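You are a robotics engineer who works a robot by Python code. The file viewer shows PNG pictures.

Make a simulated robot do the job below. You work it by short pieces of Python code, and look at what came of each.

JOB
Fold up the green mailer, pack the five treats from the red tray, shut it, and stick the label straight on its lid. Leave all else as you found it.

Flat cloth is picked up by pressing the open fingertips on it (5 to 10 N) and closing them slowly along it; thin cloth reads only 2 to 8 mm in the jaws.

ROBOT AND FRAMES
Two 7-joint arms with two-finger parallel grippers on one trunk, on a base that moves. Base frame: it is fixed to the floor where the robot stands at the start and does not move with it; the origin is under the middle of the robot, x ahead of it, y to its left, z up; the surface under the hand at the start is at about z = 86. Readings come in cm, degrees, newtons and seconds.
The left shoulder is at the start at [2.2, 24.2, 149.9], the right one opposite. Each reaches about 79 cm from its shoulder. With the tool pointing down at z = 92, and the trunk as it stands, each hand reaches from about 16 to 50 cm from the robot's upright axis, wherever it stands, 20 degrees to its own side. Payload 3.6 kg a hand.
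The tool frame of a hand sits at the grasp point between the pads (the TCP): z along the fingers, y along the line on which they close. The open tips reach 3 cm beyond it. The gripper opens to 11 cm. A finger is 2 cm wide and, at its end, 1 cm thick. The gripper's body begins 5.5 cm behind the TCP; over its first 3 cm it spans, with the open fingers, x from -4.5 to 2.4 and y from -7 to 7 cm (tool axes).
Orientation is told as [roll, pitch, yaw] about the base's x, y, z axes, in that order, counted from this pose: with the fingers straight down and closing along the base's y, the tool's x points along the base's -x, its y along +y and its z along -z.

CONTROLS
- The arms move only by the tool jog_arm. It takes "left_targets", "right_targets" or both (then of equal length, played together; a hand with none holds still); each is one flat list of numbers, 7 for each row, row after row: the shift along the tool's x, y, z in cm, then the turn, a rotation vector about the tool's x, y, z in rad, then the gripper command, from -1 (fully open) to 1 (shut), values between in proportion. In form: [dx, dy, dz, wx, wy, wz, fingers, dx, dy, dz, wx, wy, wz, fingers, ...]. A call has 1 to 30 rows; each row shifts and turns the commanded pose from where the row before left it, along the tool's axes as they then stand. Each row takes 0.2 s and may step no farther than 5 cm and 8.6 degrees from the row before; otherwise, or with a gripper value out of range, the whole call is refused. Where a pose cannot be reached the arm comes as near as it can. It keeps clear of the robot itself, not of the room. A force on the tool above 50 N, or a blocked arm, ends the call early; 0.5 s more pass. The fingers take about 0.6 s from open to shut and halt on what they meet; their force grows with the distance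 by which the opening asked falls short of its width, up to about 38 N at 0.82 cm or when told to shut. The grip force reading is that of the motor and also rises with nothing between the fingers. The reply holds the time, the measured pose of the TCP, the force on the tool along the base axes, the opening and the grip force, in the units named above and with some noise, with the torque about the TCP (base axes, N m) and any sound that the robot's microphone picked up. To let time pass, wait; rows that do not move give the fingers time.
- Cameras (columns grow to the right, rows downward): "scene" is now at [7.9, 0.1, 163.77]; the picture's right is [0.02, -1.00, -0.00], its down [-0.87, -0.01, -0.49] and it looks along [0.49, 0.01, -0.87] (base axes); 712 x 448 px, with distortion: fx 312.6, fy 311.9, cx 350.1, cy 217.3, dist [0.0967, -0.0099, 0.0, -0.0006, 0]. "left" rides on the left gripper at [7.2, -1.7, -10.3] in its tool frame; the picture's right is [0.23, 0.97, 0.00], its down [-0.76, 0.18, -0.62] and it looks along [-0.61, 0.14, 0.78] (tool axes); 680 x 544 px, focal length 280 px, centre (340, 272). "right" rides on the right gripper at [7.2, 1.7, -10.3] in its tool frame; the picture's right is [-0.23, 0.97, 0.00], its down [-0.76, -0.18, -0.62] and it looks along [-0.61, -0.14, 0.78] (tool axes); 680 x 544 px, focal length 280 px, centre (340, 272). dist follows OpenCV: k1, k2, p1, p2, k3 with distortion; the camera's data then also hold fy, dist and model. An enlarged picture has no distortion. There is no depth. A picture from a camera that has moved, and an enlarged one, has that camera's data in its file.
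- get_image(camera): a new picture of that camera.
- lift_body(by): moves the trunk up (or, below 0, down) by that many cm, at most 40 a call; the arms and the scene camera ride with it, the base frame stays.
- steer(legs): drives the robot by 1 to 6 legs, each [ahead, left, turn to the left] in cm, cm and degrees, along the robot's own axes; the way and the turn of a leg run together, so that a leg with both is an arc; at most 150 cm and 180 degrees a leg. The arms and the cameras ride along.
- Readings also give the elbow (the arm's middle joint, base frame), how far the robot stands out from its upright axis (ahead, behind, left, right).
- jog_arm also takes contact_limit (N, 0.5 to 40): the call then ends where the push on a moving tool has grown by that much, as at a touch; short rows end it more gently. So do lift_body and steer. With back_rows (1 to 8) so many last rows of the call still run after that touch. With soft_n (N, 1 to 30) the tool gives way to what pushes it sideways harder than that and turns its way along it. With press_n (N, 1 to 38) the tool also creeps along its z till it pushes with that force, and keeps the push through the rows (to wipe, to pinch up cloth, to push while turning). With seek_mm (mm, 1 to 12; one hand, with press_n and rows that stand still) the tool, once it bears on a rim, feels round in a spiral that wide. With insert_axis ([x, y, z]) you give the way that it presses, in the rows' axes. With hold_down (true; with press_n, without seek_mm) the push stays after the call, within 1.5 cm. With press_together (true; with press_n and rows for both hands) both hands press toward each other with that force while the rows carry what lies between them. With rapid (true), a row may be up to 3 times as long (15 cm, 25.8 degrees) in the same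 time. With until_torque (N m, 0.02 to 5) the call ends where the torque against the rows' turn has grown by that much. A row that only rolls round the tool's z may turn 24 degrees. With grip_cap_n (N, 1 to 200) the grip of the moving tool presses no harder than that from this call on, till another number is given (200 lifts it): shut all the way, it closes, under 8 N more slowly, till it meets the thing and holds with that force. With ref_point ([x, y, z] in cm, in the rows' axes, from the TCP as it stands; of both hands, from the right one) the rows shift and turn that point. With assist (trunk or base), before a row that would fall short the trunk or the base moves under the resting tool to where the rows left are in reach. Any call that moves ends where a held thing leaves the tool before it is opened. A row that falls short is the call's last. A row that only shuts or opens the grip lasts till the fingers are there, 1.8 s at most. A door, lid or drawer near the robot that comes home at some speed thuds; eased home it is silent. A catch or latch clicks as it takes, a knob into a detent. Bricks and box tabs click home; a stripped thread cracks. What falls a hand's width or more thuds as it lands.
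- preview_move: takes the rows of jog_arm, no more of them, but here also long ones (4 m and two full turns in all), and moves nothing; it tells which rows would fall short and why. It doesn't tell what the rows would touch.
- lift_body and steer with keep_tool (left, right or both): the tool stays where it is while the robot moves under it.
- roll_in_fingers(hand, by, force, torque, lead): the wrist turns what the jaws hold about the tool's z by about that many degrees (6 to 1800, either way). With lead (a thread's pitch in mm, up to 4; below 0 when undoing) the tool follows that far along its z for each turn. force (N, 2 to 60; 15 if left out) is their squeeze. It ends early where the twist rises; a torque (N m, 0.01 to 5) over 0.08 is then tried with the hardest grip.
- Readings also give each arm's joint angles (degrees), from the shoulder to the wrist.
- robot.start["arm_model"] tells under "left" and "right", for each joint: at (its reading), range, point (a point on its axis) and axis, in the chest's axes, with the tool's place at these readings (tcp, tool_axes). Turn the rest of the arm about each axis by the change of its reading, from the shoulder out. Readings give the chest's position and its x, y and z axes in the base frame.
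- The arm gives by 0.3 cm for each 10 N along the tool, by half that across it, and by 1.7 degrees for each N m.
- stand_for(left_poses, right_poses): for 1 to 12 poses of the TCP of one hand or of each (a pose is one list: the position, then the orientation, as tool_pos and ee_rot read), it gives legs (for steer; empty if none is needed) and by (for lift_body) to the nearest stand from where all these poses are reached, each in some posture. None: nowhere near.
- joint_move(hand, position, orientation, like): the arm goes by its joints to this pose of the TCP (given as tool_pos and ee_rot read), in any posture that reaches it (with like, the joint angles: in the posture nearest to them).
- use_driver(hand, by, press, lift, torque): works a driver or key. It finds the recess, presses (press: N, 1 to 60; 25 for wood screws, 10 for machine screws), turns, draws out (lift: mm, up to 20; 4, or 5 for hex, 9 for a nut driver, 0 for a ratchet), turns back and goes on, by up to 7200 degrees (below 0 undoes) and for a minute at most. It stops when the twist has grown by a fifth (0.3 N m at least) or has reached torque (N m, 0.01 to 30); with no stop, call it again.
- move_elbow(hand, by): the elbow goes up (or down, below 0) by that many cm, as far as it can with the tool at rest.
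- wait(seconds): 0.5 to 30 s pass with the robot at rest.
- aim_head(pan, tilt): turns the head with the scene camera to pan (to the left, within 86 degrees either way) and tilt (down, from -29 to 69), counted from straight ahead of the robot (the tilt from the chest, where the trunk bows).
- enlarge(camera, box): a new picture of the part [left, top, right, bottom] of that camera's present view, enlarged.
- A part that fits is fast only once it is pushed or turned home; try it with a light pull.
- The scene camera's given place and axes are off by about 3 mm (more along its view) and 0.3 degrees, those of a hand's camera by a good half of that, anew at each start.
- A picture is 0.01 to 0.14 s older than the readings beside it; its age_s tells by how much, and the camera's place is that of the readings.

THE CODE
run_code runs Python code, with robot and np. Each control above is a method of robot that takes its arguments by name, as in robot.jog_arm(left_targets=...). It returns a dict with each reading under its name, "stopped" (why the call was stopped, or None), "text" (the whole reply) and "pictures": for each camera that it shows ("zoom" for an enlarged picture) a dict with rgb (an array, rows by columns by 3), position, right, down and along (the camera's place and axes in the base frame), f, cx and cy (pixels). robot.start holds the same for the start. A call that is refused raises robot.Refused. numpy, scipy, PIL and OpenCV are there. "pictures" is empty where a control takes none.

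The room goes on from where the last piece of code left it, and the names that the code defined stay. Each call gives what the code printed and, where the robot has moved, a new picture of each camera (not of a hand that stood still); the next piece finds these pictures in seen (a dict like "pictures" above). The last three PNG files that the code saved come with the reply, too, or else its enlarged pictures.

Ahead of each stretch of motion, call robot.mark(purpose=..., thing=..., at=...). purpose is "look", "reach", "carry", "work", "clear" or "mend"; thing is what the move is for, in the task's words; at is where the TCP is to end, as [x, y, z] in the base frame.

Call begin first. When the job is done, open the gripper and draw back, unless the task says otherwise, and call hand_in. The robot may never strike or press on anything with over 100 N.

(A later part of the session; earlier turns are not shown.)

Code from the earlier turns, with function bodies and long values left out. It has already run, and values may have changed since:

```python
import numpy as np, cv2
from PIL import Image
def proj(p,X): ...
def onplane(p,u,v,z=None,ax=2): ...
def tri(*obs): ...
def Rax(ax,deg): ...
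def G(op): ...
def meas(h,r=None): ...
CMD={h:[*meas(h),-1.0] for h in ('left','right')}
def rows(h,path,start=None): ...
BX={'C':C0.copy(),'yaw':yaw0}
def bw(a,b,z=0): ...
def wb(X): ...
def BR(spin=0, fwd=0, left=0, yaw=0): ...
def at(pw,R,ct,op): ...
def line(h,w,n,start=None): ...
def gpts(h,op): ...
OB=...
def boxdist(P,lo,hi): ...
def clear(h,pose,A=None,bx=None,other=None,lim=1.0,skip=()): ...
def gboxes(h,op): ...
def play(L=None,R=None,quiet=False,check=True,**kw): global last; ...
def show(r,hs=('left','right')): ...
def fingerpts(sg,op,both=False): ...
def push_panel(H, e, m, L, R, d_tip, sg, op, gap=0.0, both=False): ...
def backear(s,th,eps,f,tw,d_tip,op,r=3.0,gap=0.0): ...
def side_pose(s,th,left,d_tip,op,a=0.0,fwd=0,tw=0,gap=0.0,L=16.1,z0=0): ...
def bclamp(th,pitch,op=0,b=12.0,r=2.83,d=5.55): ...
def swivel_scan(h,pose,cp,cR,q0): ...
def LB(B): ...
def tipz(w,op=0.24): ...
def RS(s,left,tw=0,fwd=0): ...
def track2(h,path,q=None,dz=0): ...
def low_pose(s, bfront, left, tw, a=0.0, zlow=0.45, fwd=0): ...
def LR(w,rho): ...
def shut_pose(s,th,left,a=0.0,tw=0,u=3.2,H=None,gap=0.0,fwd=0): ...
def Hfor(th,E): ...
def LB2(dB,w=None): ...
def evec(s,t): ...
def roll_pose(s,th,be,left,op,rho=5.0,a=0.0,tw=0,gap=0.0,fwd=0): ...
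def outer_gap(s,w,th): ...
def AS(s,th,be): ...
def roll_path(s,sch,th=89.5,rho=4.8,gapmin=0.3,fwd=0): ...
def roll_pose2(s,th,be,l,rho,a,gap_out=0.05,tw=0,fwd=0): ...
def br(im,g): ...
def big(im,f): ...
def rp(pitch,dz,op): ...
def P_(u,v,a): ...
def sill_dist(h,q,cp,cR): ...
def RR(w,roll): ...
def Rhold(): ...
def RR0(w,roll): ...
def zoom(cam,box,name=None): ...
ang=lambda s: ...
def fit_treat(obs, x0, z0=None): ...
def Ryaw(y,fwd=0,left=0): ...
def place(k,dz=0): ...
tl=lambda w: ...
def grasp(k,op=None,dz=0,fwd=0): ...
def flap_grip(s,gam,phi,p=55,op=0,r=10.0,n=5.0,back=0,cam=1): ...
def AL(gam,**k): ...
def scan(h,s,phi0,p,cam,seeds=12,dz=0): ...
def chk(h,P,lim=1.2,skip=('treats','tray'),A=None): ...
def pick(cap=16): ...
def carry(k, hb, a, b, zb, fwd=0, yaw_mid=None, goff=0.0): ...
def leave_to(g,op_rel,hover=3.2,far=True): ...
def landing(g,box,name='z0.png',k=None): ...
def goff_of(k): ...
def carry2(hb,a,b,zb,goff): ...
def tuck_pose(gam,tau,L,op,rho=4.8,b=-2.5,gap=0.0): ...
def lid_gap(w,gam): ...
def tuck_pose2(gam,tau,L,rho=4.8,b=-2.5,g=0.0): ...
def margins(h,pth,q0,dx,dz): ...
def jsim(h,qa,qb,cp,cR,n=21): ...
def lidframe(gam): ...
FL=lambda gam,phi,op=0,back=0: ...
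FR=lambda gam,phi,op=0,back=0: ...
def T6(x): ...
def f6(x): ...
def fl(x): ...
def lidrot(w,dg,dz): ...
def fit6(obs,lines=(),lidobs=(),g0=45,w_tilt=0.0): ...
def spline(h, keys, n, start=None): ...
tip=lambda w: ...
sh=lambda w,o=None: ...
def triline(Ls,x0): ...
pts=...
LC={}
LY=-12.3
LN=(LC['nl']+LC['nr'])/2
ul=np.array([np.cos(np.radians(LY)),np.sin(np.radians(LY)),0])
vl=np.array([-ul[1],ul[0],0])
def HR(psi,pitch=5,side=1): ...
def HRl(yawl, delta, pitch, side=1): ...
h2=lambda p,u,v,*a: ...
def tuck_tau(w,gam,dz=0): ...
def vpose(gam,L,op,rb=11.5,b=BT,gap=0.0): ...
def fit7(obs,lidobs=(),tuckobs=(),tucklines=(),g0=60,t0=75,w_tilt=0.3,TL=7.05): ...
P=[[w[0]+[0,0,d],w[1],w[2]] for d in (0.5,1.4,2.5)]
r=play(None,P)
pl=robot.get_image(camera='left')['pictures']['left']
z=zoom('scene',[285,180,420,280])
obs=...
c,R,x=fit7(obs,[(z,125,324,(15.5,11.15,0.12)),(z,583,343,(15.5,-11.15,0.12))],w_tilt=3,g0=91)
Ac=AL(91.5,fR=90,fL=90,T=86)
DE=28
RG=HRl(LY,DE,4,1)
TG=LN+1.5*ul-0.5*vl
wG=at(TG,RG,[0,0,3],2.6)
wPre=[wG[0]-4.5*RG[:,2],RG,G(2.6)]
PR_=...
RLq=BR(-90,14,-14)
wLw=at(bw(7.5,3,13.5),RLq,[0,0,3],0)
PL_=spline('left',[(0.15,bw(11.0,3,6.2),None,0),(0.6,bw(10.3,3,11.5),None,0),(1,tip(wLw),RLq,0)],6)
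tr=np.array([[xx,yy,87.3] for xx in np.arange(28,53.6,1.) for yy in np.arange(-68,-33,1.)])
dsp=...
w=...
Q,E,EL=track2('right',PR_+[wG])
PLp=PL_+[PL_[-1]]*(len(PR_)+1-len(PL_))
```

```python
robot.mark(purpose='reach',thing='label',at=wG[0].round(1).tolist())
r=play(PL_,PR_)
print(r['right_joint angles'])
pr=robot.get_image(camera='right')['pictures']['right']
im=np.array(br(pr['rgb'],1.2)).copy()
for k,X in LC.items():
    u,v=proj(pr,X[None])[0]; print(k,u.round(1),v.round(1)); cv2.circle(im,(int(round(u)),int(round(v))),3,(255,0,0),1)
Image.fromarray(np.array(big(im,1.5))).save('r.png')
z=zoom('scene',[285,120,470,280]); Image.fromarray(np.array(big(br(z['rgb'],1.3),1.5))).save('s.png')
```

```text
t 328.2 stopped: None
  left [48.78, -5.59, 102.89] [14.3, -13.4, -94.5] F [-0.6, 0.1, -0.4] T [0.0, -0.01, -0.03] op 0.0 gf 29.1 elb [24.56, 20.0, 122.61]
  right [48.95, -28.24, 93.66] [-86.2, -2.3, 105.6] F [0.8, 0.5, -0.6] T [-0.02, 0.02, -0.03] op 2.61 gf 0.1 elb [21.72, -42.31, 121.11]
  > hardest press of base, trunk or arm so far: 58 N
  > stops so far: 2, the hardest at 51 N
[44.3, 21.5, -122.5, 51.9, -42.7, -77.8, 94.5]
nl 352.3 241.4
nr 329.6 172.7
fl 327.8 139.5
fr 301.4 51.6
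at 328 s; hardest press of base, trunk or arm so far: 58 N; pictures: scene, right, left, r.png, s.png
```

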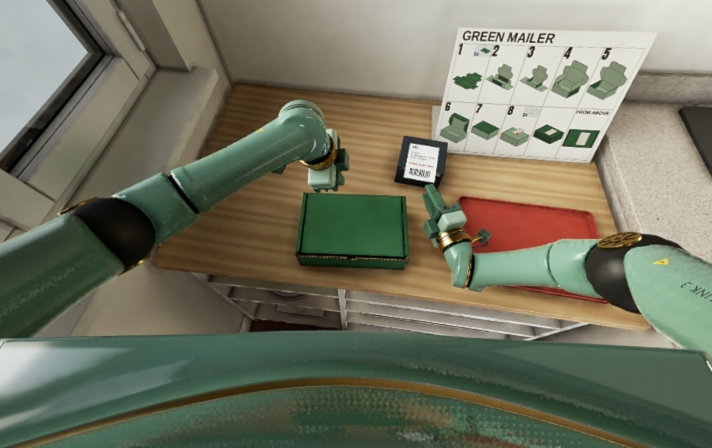

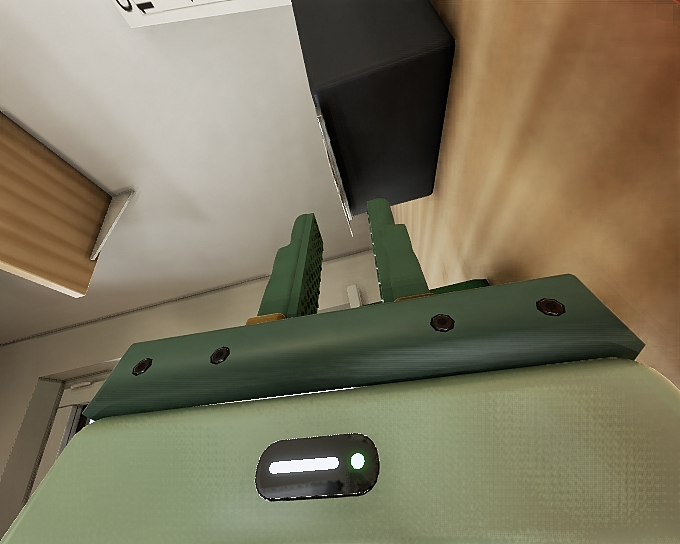

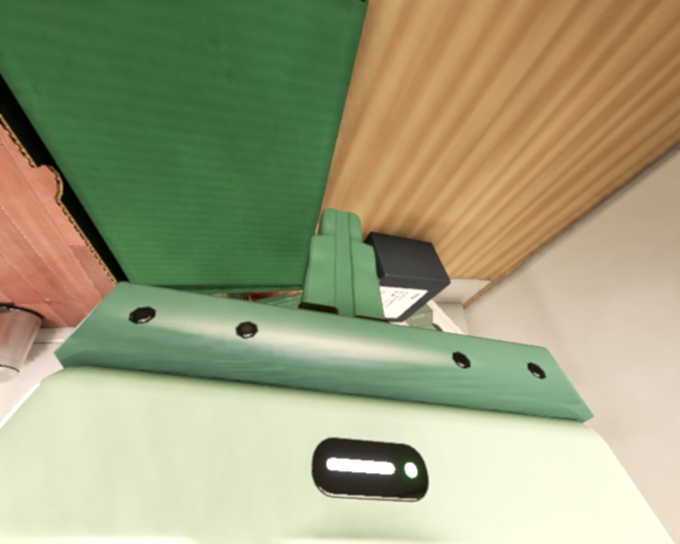

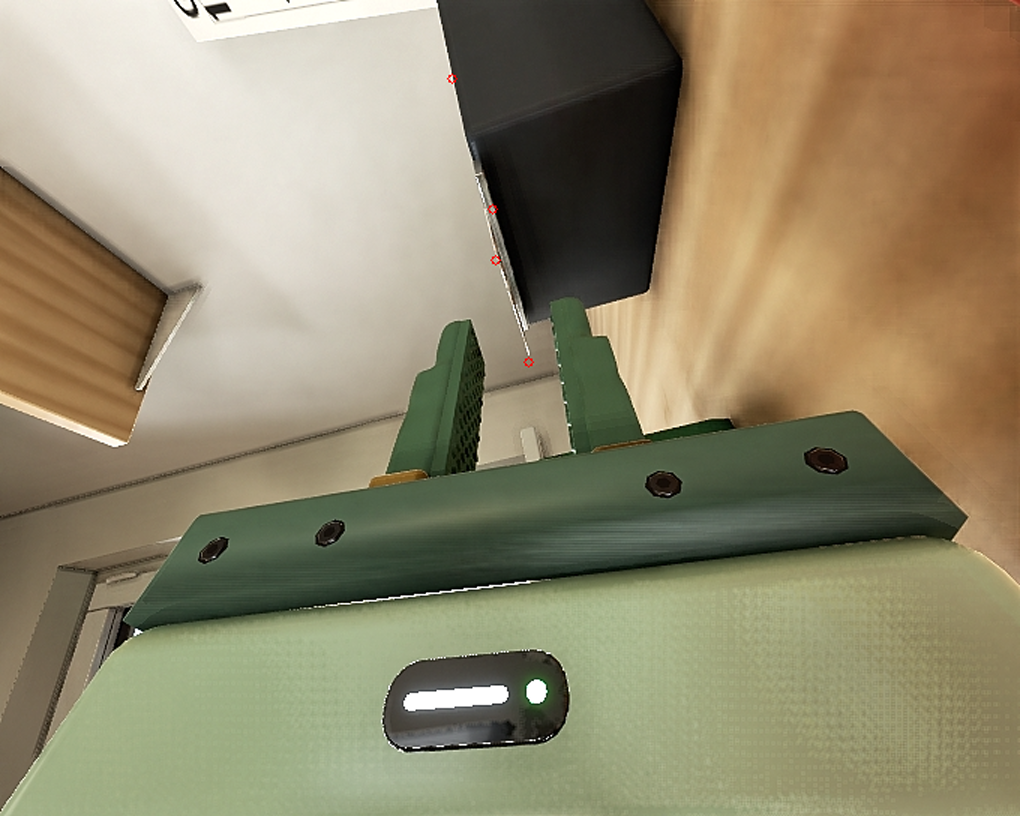

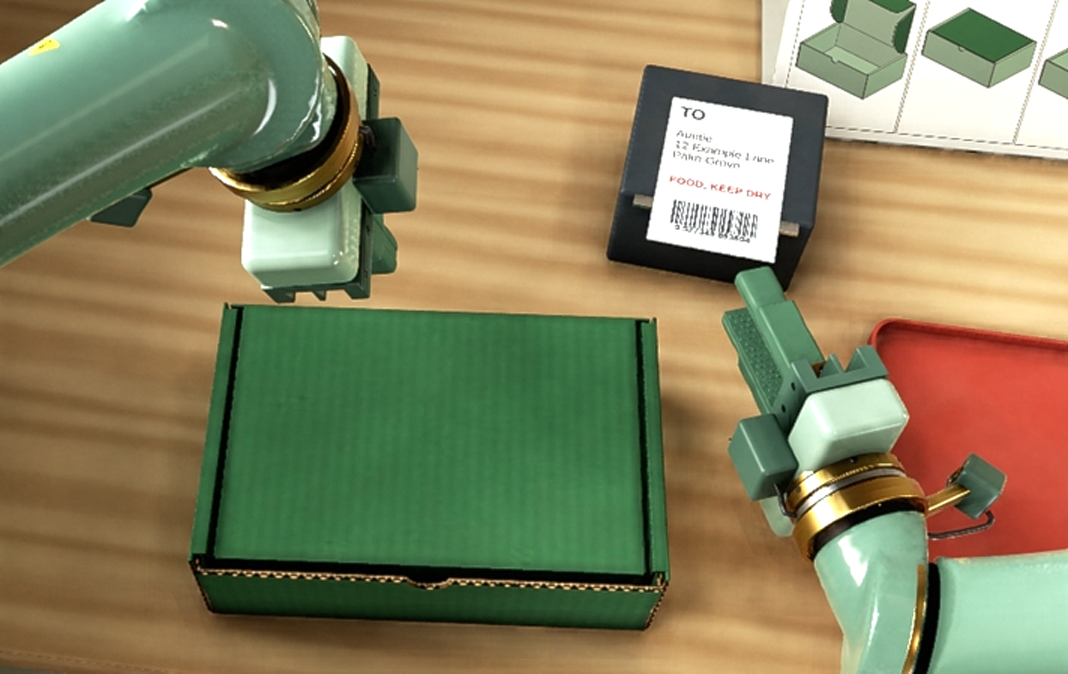

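```python
zr=zoom('right',[270,100,430,250])
im=np.array(br(zr['rgb'],1.2)).copy()
for k,X in LC.items():
    u,v=proj(zr,X[None])[0]; print(k,u.round(1),v.round(1)); cv2.circle(im,(int(round(u)),int(round(v))),3,(255,0,0),1)
Image.fromarray(np.array(big(im,2))).save('r.png'); print(zr['position'])
```

```text
nl 348.4 513.0
nr 266.1 263.7
fl 259.5 143.2
fr 163.7 -175.5
[ 40.84 -37.96  92.34]
at 328 s; hardest press of base, trunk or arm so far: 58 N; pictures: r.png
```

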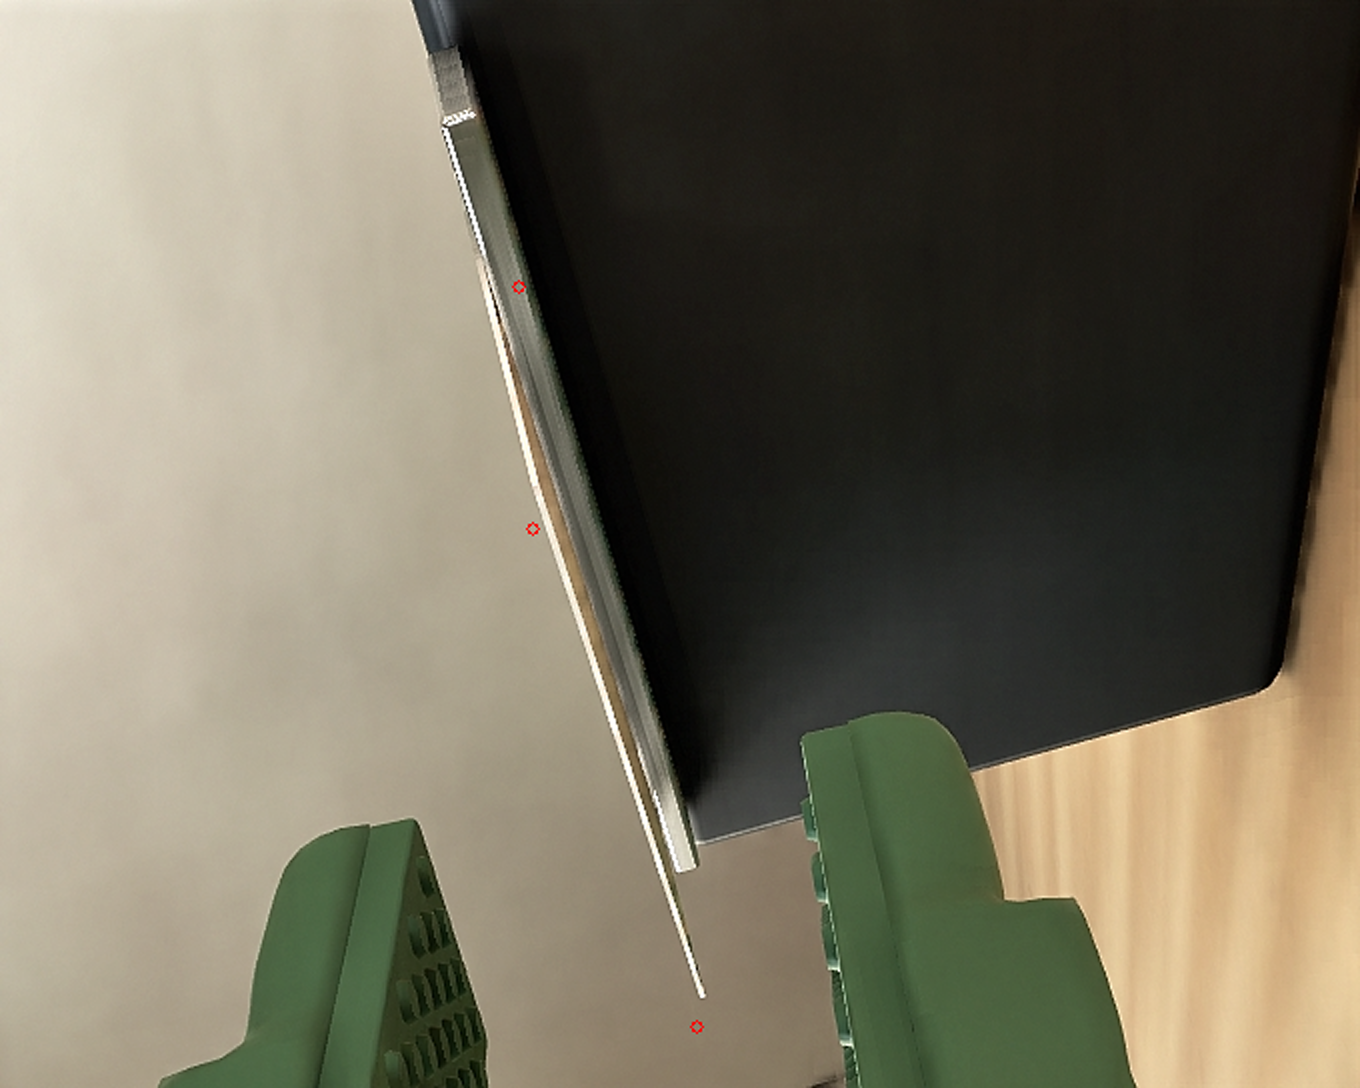

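```python
for k,(u,v) in (('nl',(703,997)),('nr',(534,482))):
    X,e=tri(*([(p_,a_/2,b_/2) for p_,a_,b_ in pts[k]]+[(zr,u/2,v/2)]*2)); print(k,X,e); LC[k+'2']=X
LN2=(LC['nl2']+LC['nr2'])/2; print(LN2,LN)
RG=HRl(LY,DE,2,1); TG=LN2+1.55*ul-0.5*vl
wG=at(TG,RG,[0,0,3],2.6); wG=[wG[0]+[0,0,0.08],wG[1],wG[2]]
P=line('right',wG,4)
for w in P: print(tip(w).round(2),clear('right',w,A=Ac,lim=2.0,skip=('treats','label')))
robot.mark(purpose='reach',thing='label',at=wG[0].round(1).tolist())
r=play(None,P)
zr=zoom('right',[270,110,430,260]); Image.fromarray(np.array(big(br(zr['rgb'],1.2),1.5))).save('r.png')
z=zoom('scene',[385,125,460,195]); Image.fromarray(z['rgb']).save('s.png')
```

```text
nl [ 55.8  -21.79  93.15] [0.01, 0.22, 0.1, 0.15, 0.15]
nr [ 54.15 -29.31  93.14] [0.08, 0.23, 0.1, 0.16, 0.16]
[ 54.975 -25.55   93.145] [ 54.83 -25.5   93.28]
[ 53.   -27.24  93.47] [('body', 'tray', 1.6)]
[ 54.13 -26.95  93.39] [('body', 'tray', 1.6)]
[ 55.25 -26.66  93.31] [('f+', 'disp', 1.8), ('f-', 'disp', 2.0), ('body', 'tray', 1.6)]
[ 56.38 -26.37  93.22] [('f+', 'disp', 1.1), ('f-', 'disp', 1.4), ('body', 'tray', 1.7)]
t 329.5 stopped: None
  right [53.25, -27.19, 93.32] [-87.7, -1.4, 105.9] F [-0.5, -0.5, -0.9] T [0.02, 0.01, -0.01] op 2.61 gf 0.0 elb [21.44, -36.45, 119.29]
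  > hardest press of base, trunk or arm so far: 58 N
  > stops so far: 2, the hardest at 51 N
at 329 s; hardest press of base, trunk or arm so far: 58 N; pictures: scene, right, r.png, s.png
```

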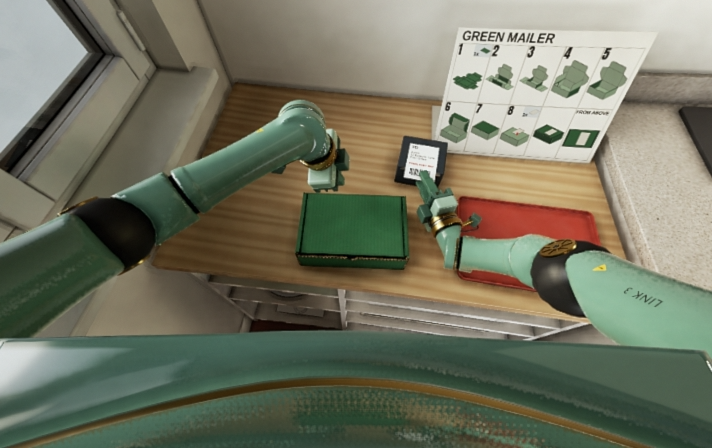

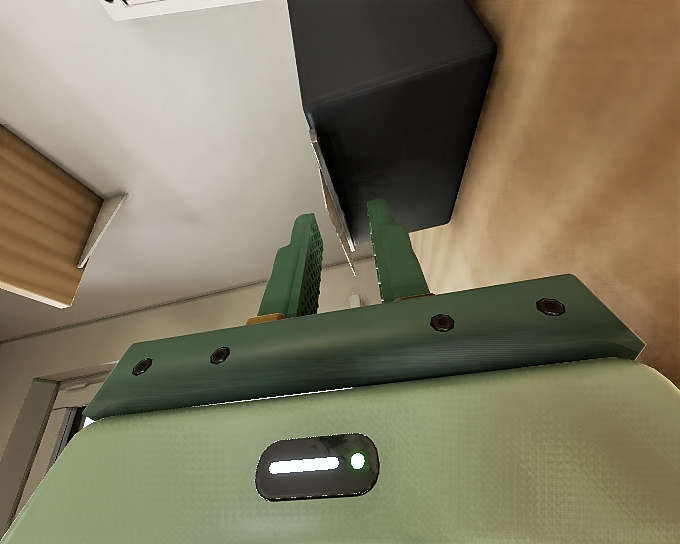

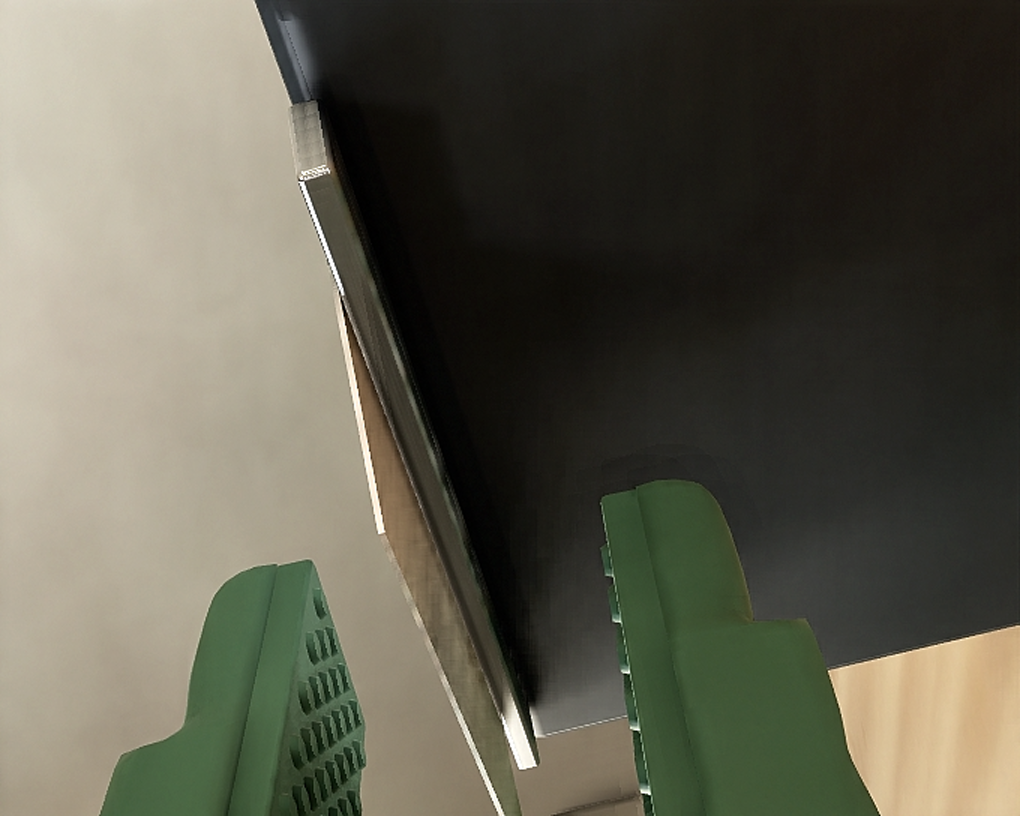

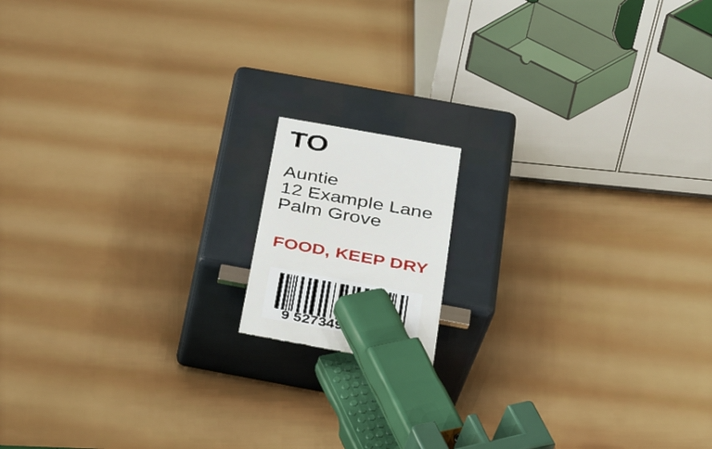

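```python
w=CMD['right']; wc=[w[0],w[1],1.0]
r=play(None,[wc])
P=[[w[0]-d*ul+[0,0,u_],w[1],1.0] for d,u_ in ((0.3,0.1),(0.7,0.3),(1.2,0.7),(1.7,1.3),(2.2,2.2))]
robot.mark(purpose='carry',thing='label',at=P[-1][0].round(1).tolist())
r=play(None,P,contact_limit=10)
print(r['text'][-300:])
zr=zoom('right',[200,0,500,280]); Image.fromarray(np.array(big(br(zr['rgb'],1.2),1.5))).save('r.png')
z=zoom('scene',[385,125,460,195]); Image.fromarray(z['rgb']).save('s.png')
```

```text
t 330.1 stopped: None
  right [53.29, -27.12, 93.52] [-88.9, -0.9, 105.5] F [0.0, -0.7, 8.9] T [-0.12, -0.45, 0.0] op 0.02 gf 36.1 elb [21.11, -36.31, 119.13]
  > hardest press of base, trunk or arm so far: 58 N
  > stops so far: 2, the hardest at 51 N
t 331.3 stopped: stopped in row 3 (right hand): the force on the tool changed by as much as was asked; the commanded pose now lies on the row's line, as far along as the tool got
  right [53.11, -27.21, 93.78] [-88.5, -1.1, 105.6] F [-0.7, 1.2, 0.5] T [-0.02, 0.02, 0.08] op 0.02 gf 36.5 elb [21.48, -37.22, 119.37]
  > hardest press of base, trunk or arm so far: 58 N
  > stops so far: 2, the hardest at 51 N
.0154, -0.0002, 0.9999]]
head pan, tilt: [1.0, 60.7]
hardest press of base, trunk or arm so far: 58 N
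stops so far: 2, the hardest at 51 N
stopped in row 3 (right hand): the force on the tool changed by as much as was asked; the commanded pose now lies on the row's line, as far along as the tool got
at 331 s; hardest press of base, trunk or arm so far: 58 N; pictures: scene, right, r.png, s.png
```

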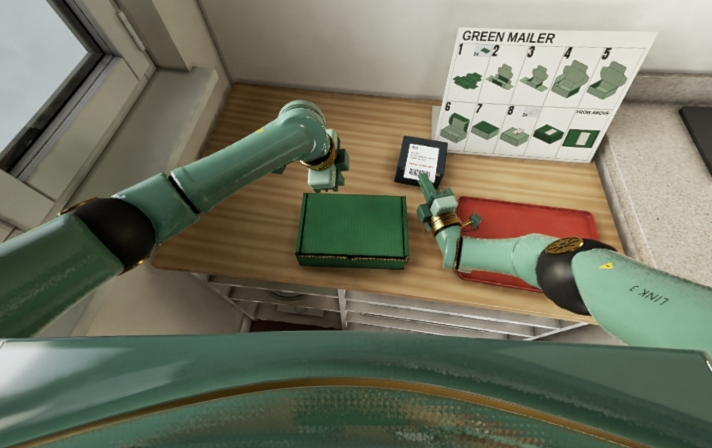

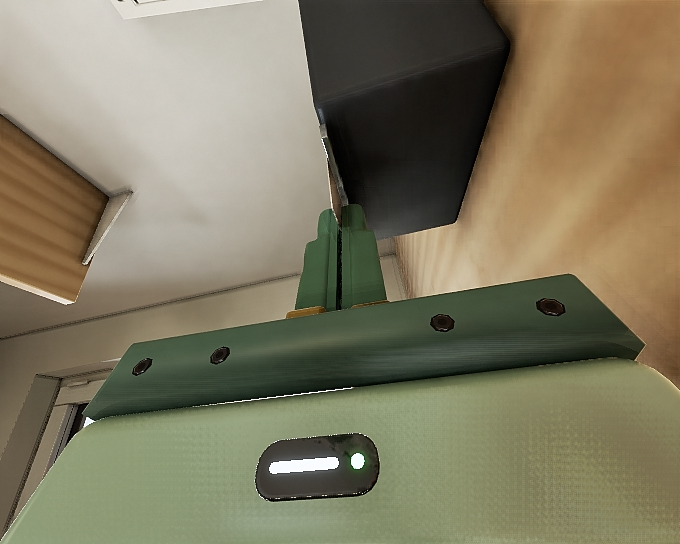

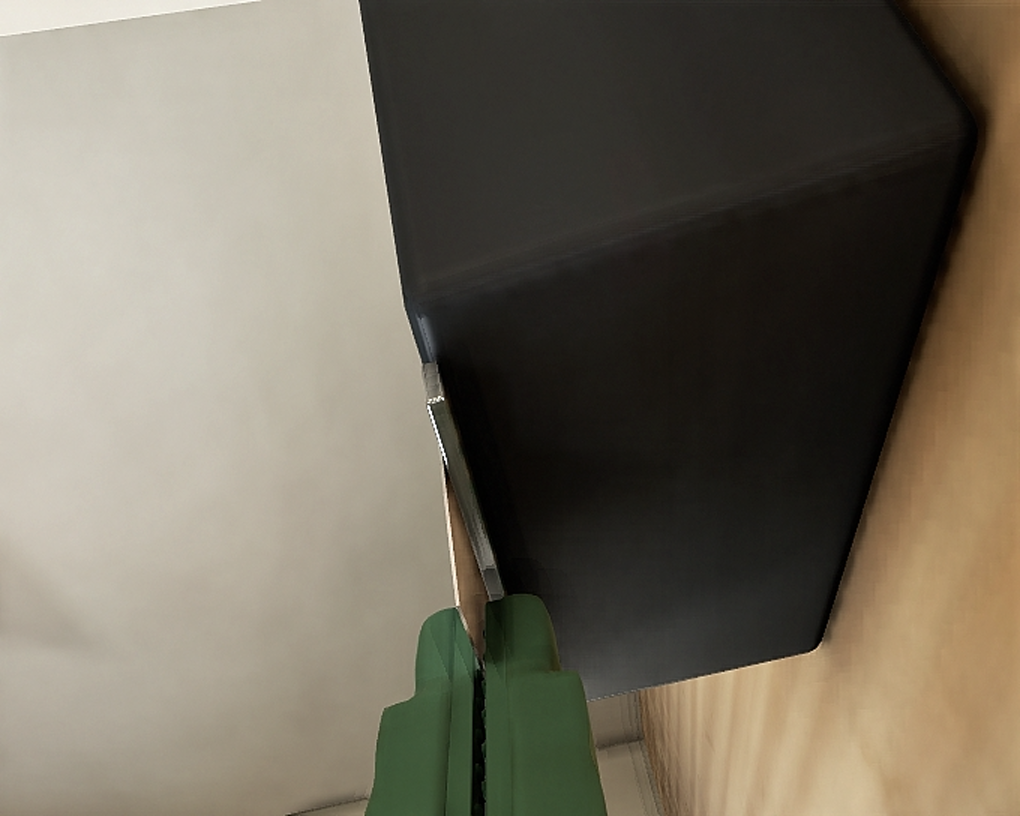

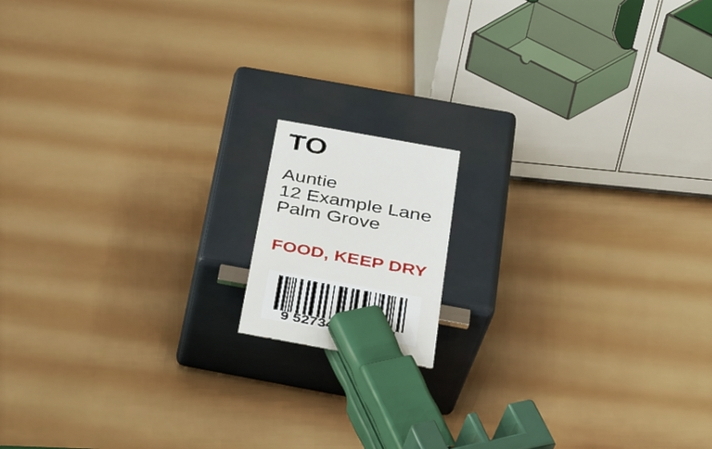

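```python
Hm=cv2.getPerspectiveTransform(np.float32([[915,416],[1252,445],[1160,648],[834,617]]),np.float32([[8.05,12.32],[8.05,-12.32],[-8.05,-12.32],[-8.05,12.32]]))
Lq=cv2.perspectiveTransform(np.float32([[[1046,459],[1148,468],[1085,611],[986,602]]]),Hm)[0]; print(Lq.round(2),Lq.mean(0).round(2))
# label in the tool frame (from the grasp)
p,Rm=meas('right'); 
Rlab=Rax([0,0,1],LY); 
Rg=wG[1]; pg=np.array([53.29,-27.12,93.3])
LT_R=Rg.T@Rax([0,0,1],LY)@Rax([0,1,0],2); LT_p=Rg.T@(LN2+[0,0,0.08]-pg); LT_p[1]=0; print(LT_R.round(3),LT_p.round(2))
def lab_pose(a,b,z,pitch,yaw=0,g=1.0):
    # label's near-edge middle at (a,b,z) in the box frame
    Rl=Rax([0,0,1],BX['yaw']+yaw)@Rax([0,1,0],pitch); R=Rl@LT_R.T
    return [bw(a,b,z)-R@LT_p,R,g]
def lab_corners(w):
    Rl=w[1]@LT_R; n=w[0]+w[1]@LT_p
    return np.array([n+Rl@[u,v,0] for u,v in ((0,3.825),(0,-3.825),(11.5,-3.825),(11.5,3.825))])
AC,BC=0.35,float(Lq.mean(0)[1])
wH=lab_pose(AC-5.75,BC,11.3,6)
t0=tip(CMD['right'])
PC=spline('right',[(0.2,t0+[-1.5,0.0,3.2],None,0),(0.45,np.array([49,-24.5,101]),None,0),(0.78,np.array([39.8,-15.5,100.6]),None,0),(0.85,None,wH[1],0),(1,tip(wH),wH[1],0)],14)
for i,w in enumerate(PC):
    Cn=lab_corners(w); Lp=np.vstack([Q@CMD['left'][1].T+CMD['left'][0] for Q in gpts('left',0).values()])
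    Ql=(Lp-(w[0]+w[1]@LT_p))@(w[1]@LT_R); d=boxdist(Ql,[0,-3.83,0],[11.5,3.83,0])
    print(i,tip(w).round(1),'lab zmin',Cn[:,2].min().round(1),'toL',round(float(d),1),clear('right',w,A=Ac,other=CMD['left'],lim=2.0,skip=('treats','label')))
Q,E,EL=track2('right',PC); print(Q[::3].round(0),E.max().round(2))
print(robot.preview_move(right_targets=rows('right',PC+[lab_pose(AC-5.75,BC,9.0,6)]))['text'])
```

```text
[[ 5.67  1.7 ]
 [ 5.66 -5.78]
 [-5.71 -5.77]
 [-5.73  1.65]] [-0.03 -2.05]
[[ 0.469 -0.883  0.   ]
 [ 0.    -0.    -1.   ]
 [ 0.883  0.469 -0.   ]] [-1.05  0.    2.05]
max step 3.21 max ang 1.0
0 [ 55.7 -26.4  94.8] lab zmin 94.4 toL 16.3 [('f+', 'disp', 1.3), ('f-', 'disp', 2.0)]
1 [ 55.1 -26.4  96. ] lab zmin 95.5 toL 15.8 []
2 [ 54.3 -26.4  97.1] lab zmin 96.6 toL 15.3 []
3 [ 53.1 -26.1  98.6] lab zmin 98.0 toL 14.6 []
4 [ 51.4 -25.5 100.1] lab zmin 99.4 toL 13.8 []
5 [ 49.5 -24.7 100.9] lab zmin 100.2 toL 13.1 []
6 [ 47.6 -23.7 101. ] lab zmin 100.2 toL 12.2 []
7 [ 45.4 -21.8 100.9] lab zmin 100.1 toL 10.5 []
8 [ 43.1 -19.5 100.9] lab zmin 100.0 toL 8.3 []
9 [ 41.1 -17.2 100.7] lab zmin 99.8 toL 6.0 []
10 [ 39.7 -15.4 100.6] lab zmin 99.6 toL 4.1 []
11 [ 38.8 -13.9 100. ] lab zmin 98.9 toL 2.7 []
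12 [ 38.1 -12.7  98.8] lab zmin 97.7 toL 2.4 []
13 [ 37.7 -11.5  97.4] lab zmin 96.3 toL 3.4 []
[[  46.   17. -122.   42.  -46.  -73.   97.]
 [  52.   28. -123.   67.  -44.  -76.   87.]
 [  53.   34. -124.   85.  -41.  -81.   78.]
 [  48.   30. -123.   92.  -38.  -87.   70.]
 [  44.   23. -123.   88.  -37.  -89.   68.]] 0.0
every row is in reach
at 331 s; hardest press of base, trunk or arm so far: 58 N; pictures: scene
```

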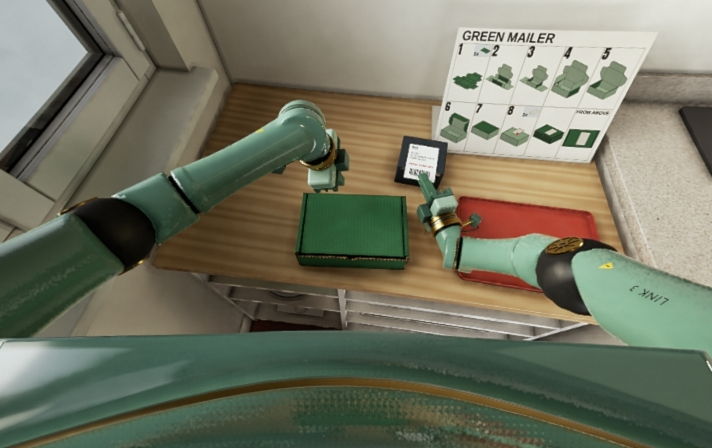

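```python
AC=0.15; wH=lab_pose(AC-5.75,BC,11.0,7)
PC=spline('right',[(0.2,t0+[-1.5,0.0,3.2],None,0),(0.45,np.array([49,-24.5,101]),None,0),(0.78,np.array([39.6,-15.5,100.6]),None,0),(0.85,None,wH[1],0),(1,tip(wH),wH[1],0)],14)
robot.mark(purpose='carry',thing='label',at=lab_pose(AC-5.75,BC,9.2,7)[0].round(1).tolist())
r=play(None,PC)
p,Rm=meas('right'); Cn=lab_corners([p,Rm])
def mark_pts(pic,X,gain=1.2):
    im=np.array(br(pic['rgb'],gain)).copy()
    for u,v in proj(pic,X):
        if abs(u)<5000 and abs(v)<5000: cv2.circle(im,(int(round(u)),int(round(v))),2,(255,0,0),1)
    return im
z=zoom('scene',[285,180,420,280]); Image.fromarray(np.array(big(mark_pts(z,Cn),2))).save('s.png')
pl=robot.get_image(camera='left')['pictures']['left']; Image.fromarray(np.array(big(mark_pts(pl,Cn,1.0),2))).save('l.png')
pr=robot.get_image(camera='right')['pictures']['right']; Image.fromarray(np.array(big(mark_pts(pr,Cn),2))).save('r.png')
```

```text
max step 3.25 max ang 1.0
t 334.5 stopped: None
  right [34.93, -12.92, 97.42] [-83.8, -3.1, 115.8] F [-0.3, -0.3, 0.3] T [0.02, -0.01, 0.04] op 0.02 gf 36.3 elb [20.42, -41.59, 119.64]
  > hardest press of base, trunk or arm so far: 58 N
  > stops so far: 2, the hardest at 51 N
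at 334 s; hardest press of base, trunk or arm so far: 58 N; pictures: scene, right, s.png, l.png, r.png
```

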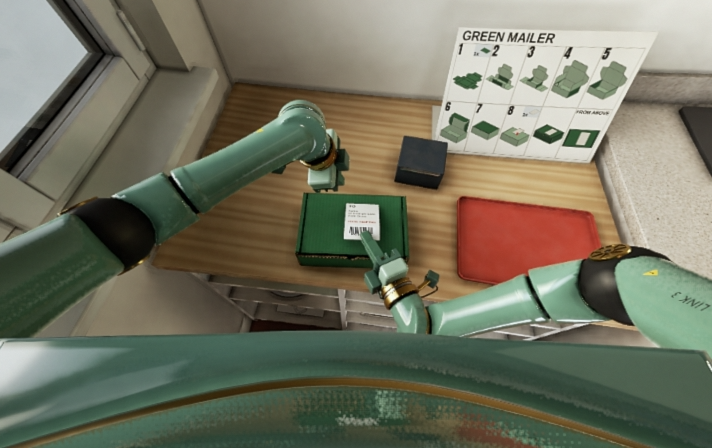

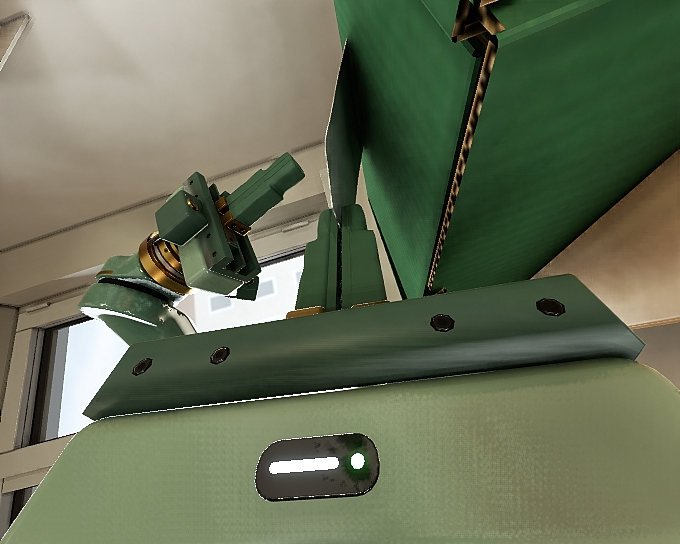

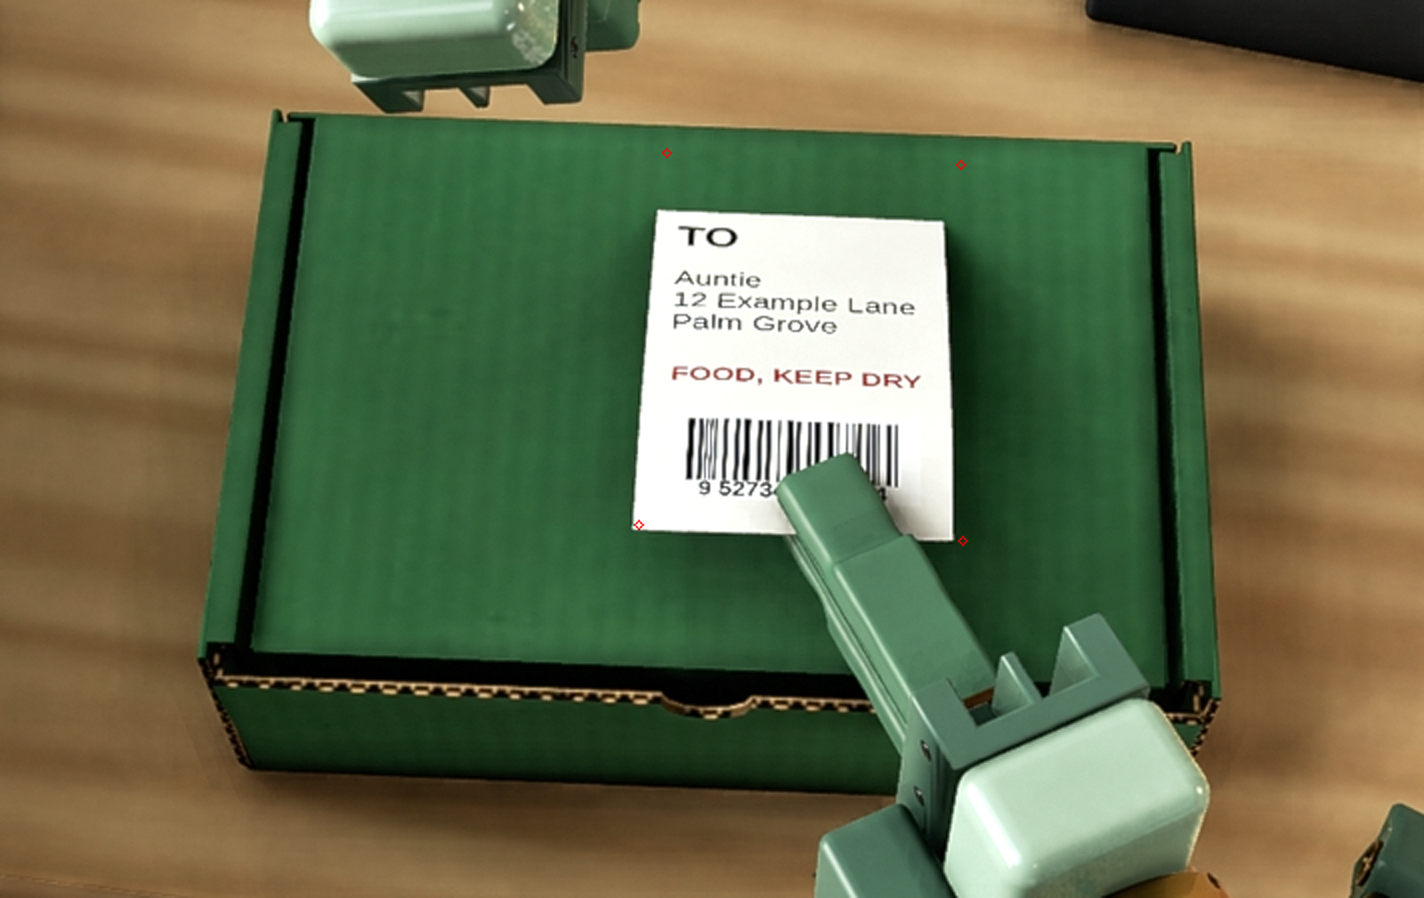

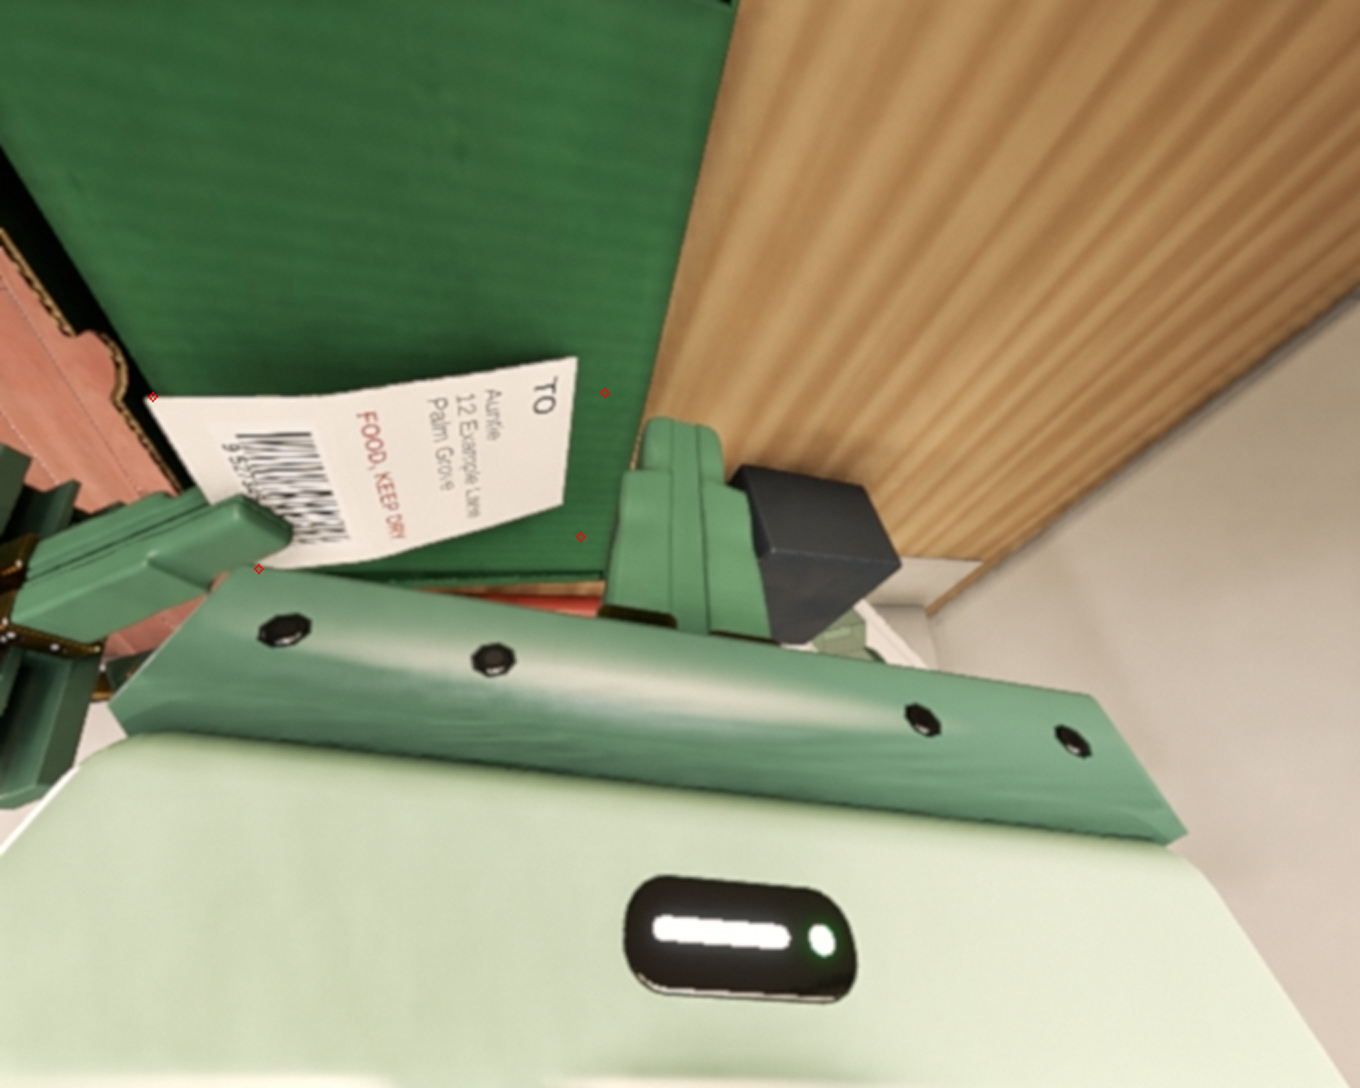

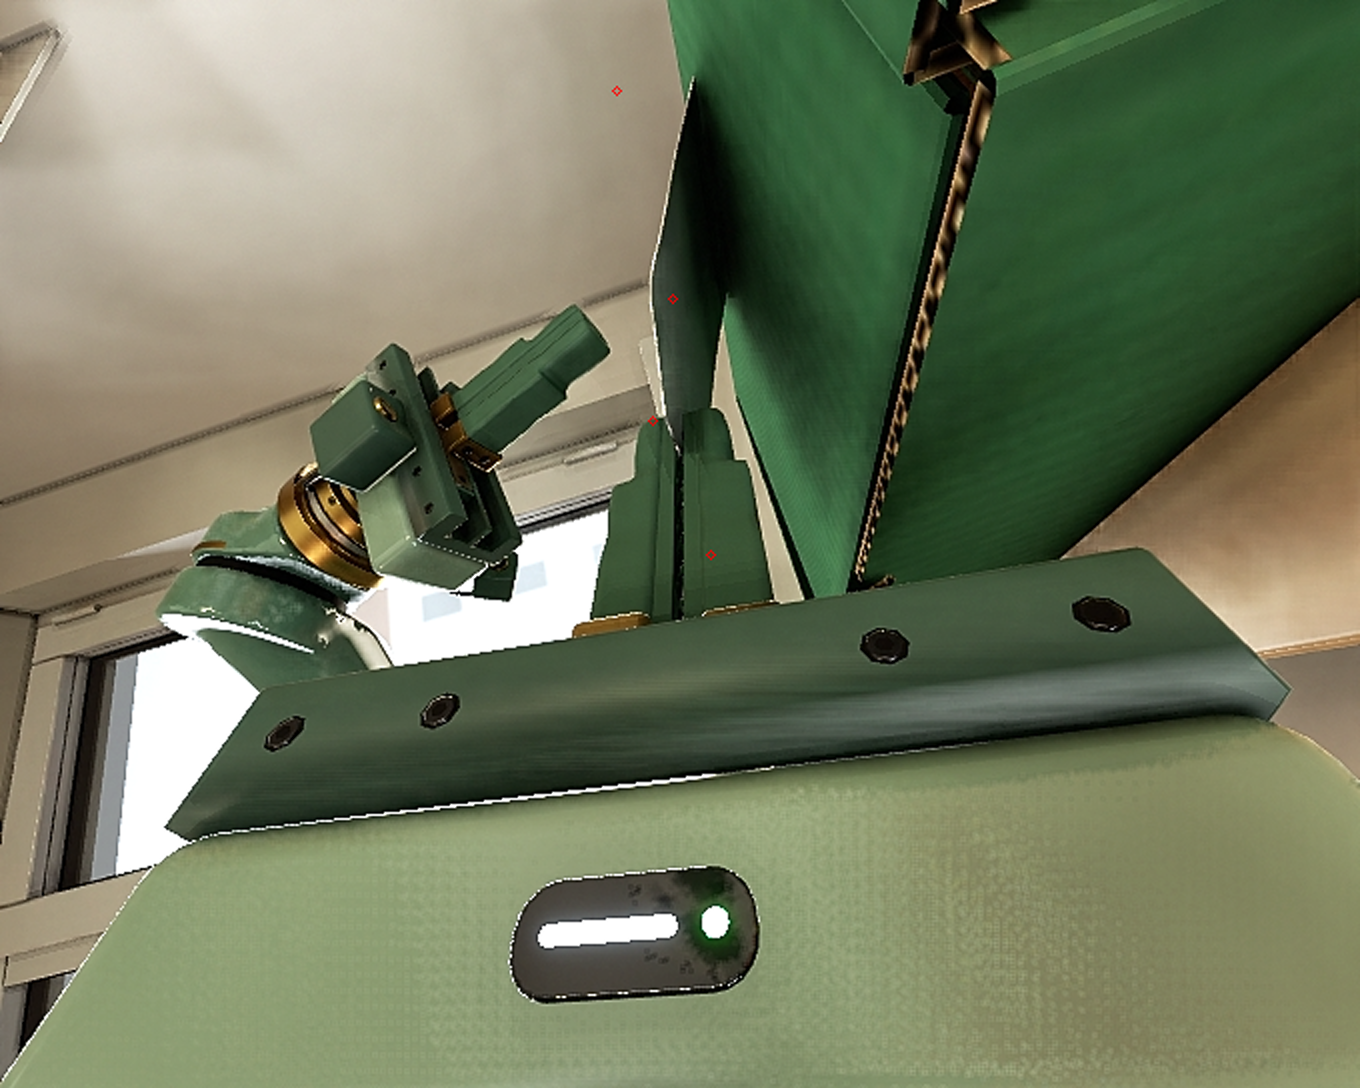

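```python
for n,o in (('FL',(h2(z,657,210),h2(pl,577,357))),('FR',(h2(z,944,221),h2(pl,563,504),h2(pr,694,76))),('NL',(h2(z,632,530),h2(pl,145,398)))):
    X,e=tri(*o); print(n,wb(X).round(2),e)
Lid=[wb(onplane(z,u/2,v/2,86.22+zz)) for u,v,zz in ((314,117,7.97),(1149,146,7.97),(252,651,7.45),(1165,684,7.45))]
print(np.round(Lid,2))
ang=lambda A,B: round(float(np.degrees(np.arctan2(B[0]-A[0],A[1]-B[1]))),2)
print('lid back',ang(Lid[0],Lid[1]),'front',ang(Lid[2],Lid[3]))
for zz in (7.9,8.2,8.5):
    F1,F2=[wb(onplane(z,u/2,v/2,86.22+zz)) for u,v in ((657,210),(944,221))]; G1,G2=[wb(onplane(pl,u/2,v/2,86.22+zz)) for u,v in ((577,357),(563,504))]
    print(zz,F1.round(2),F2.round(2),ang(F1,F2),'| L',G1.round(2),G2.round(2),ang(G1,G2))
N1,N2=[wb(onplane(z,u/2,v/2,86.22+11.0)) for u,v in ((632,530),(954,541))]; print(N1.round(2),N2.round(2),ang(N1,N2))
B1,B2=[wb(onplane(pl,u/2,v/2,86.22+7.97)) for u,v in ((738,10),(650,405))]; print('L hinge',B1.round(2),B2.round(2),ang(B1,B2))
zr=zoom('right',[290,10,410,230]); Image.fromarray(np.array(big(br(zr['rgb'],2.0),2))).save('r.png')
```

```text
FL [5.12 1.81 8.12] [0.04, 0.04]
FR [ 5.25 -5.95  7.69] [0.17, 0.21, 0.18]
NL [-5.63  1.82 11.14] [0.08, 0.08]
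[[  7.74  11.24   7.97]
 [  7.75 -11.28   7.97]
 [ -7.61  11.17   7.45]
 [ -7.54 -11.16   7.45]]
lid back 0.02 front 0.17
7.9 [5.22 1.84 7.9 ] [ 5.2  -5.77  7.9 ] -0.18 | L [5.18 1.63 7.9 ] [ 5.21 -6.03  7.9 ] 0.18
8.2 [5.04 1.83 8.2 ] [ 5.02 -5.75  8.2 ] -0.18 | L [5.14 1.84 8.2 ] [ 5.17 -5.67  8.2 ] 0.18
8.5 [4.85 1.81 8.5 ] [ 4.83 -5.73  8.5 ] -0.18 | L [5.1  2.06 8.5 ] [ 5.13 -5.31  8.5 ] 0.18
[-5.62  1.88 11.  ] [-5.59 -5.74 11.  ] 0.24
L hinge [ 7.91 10.95  7.97] [ 8.04 -0.16  7.97] 0.63
at 334 s; hardest press of base, trunk or arm so far: 58 N; pictures: r.png
```

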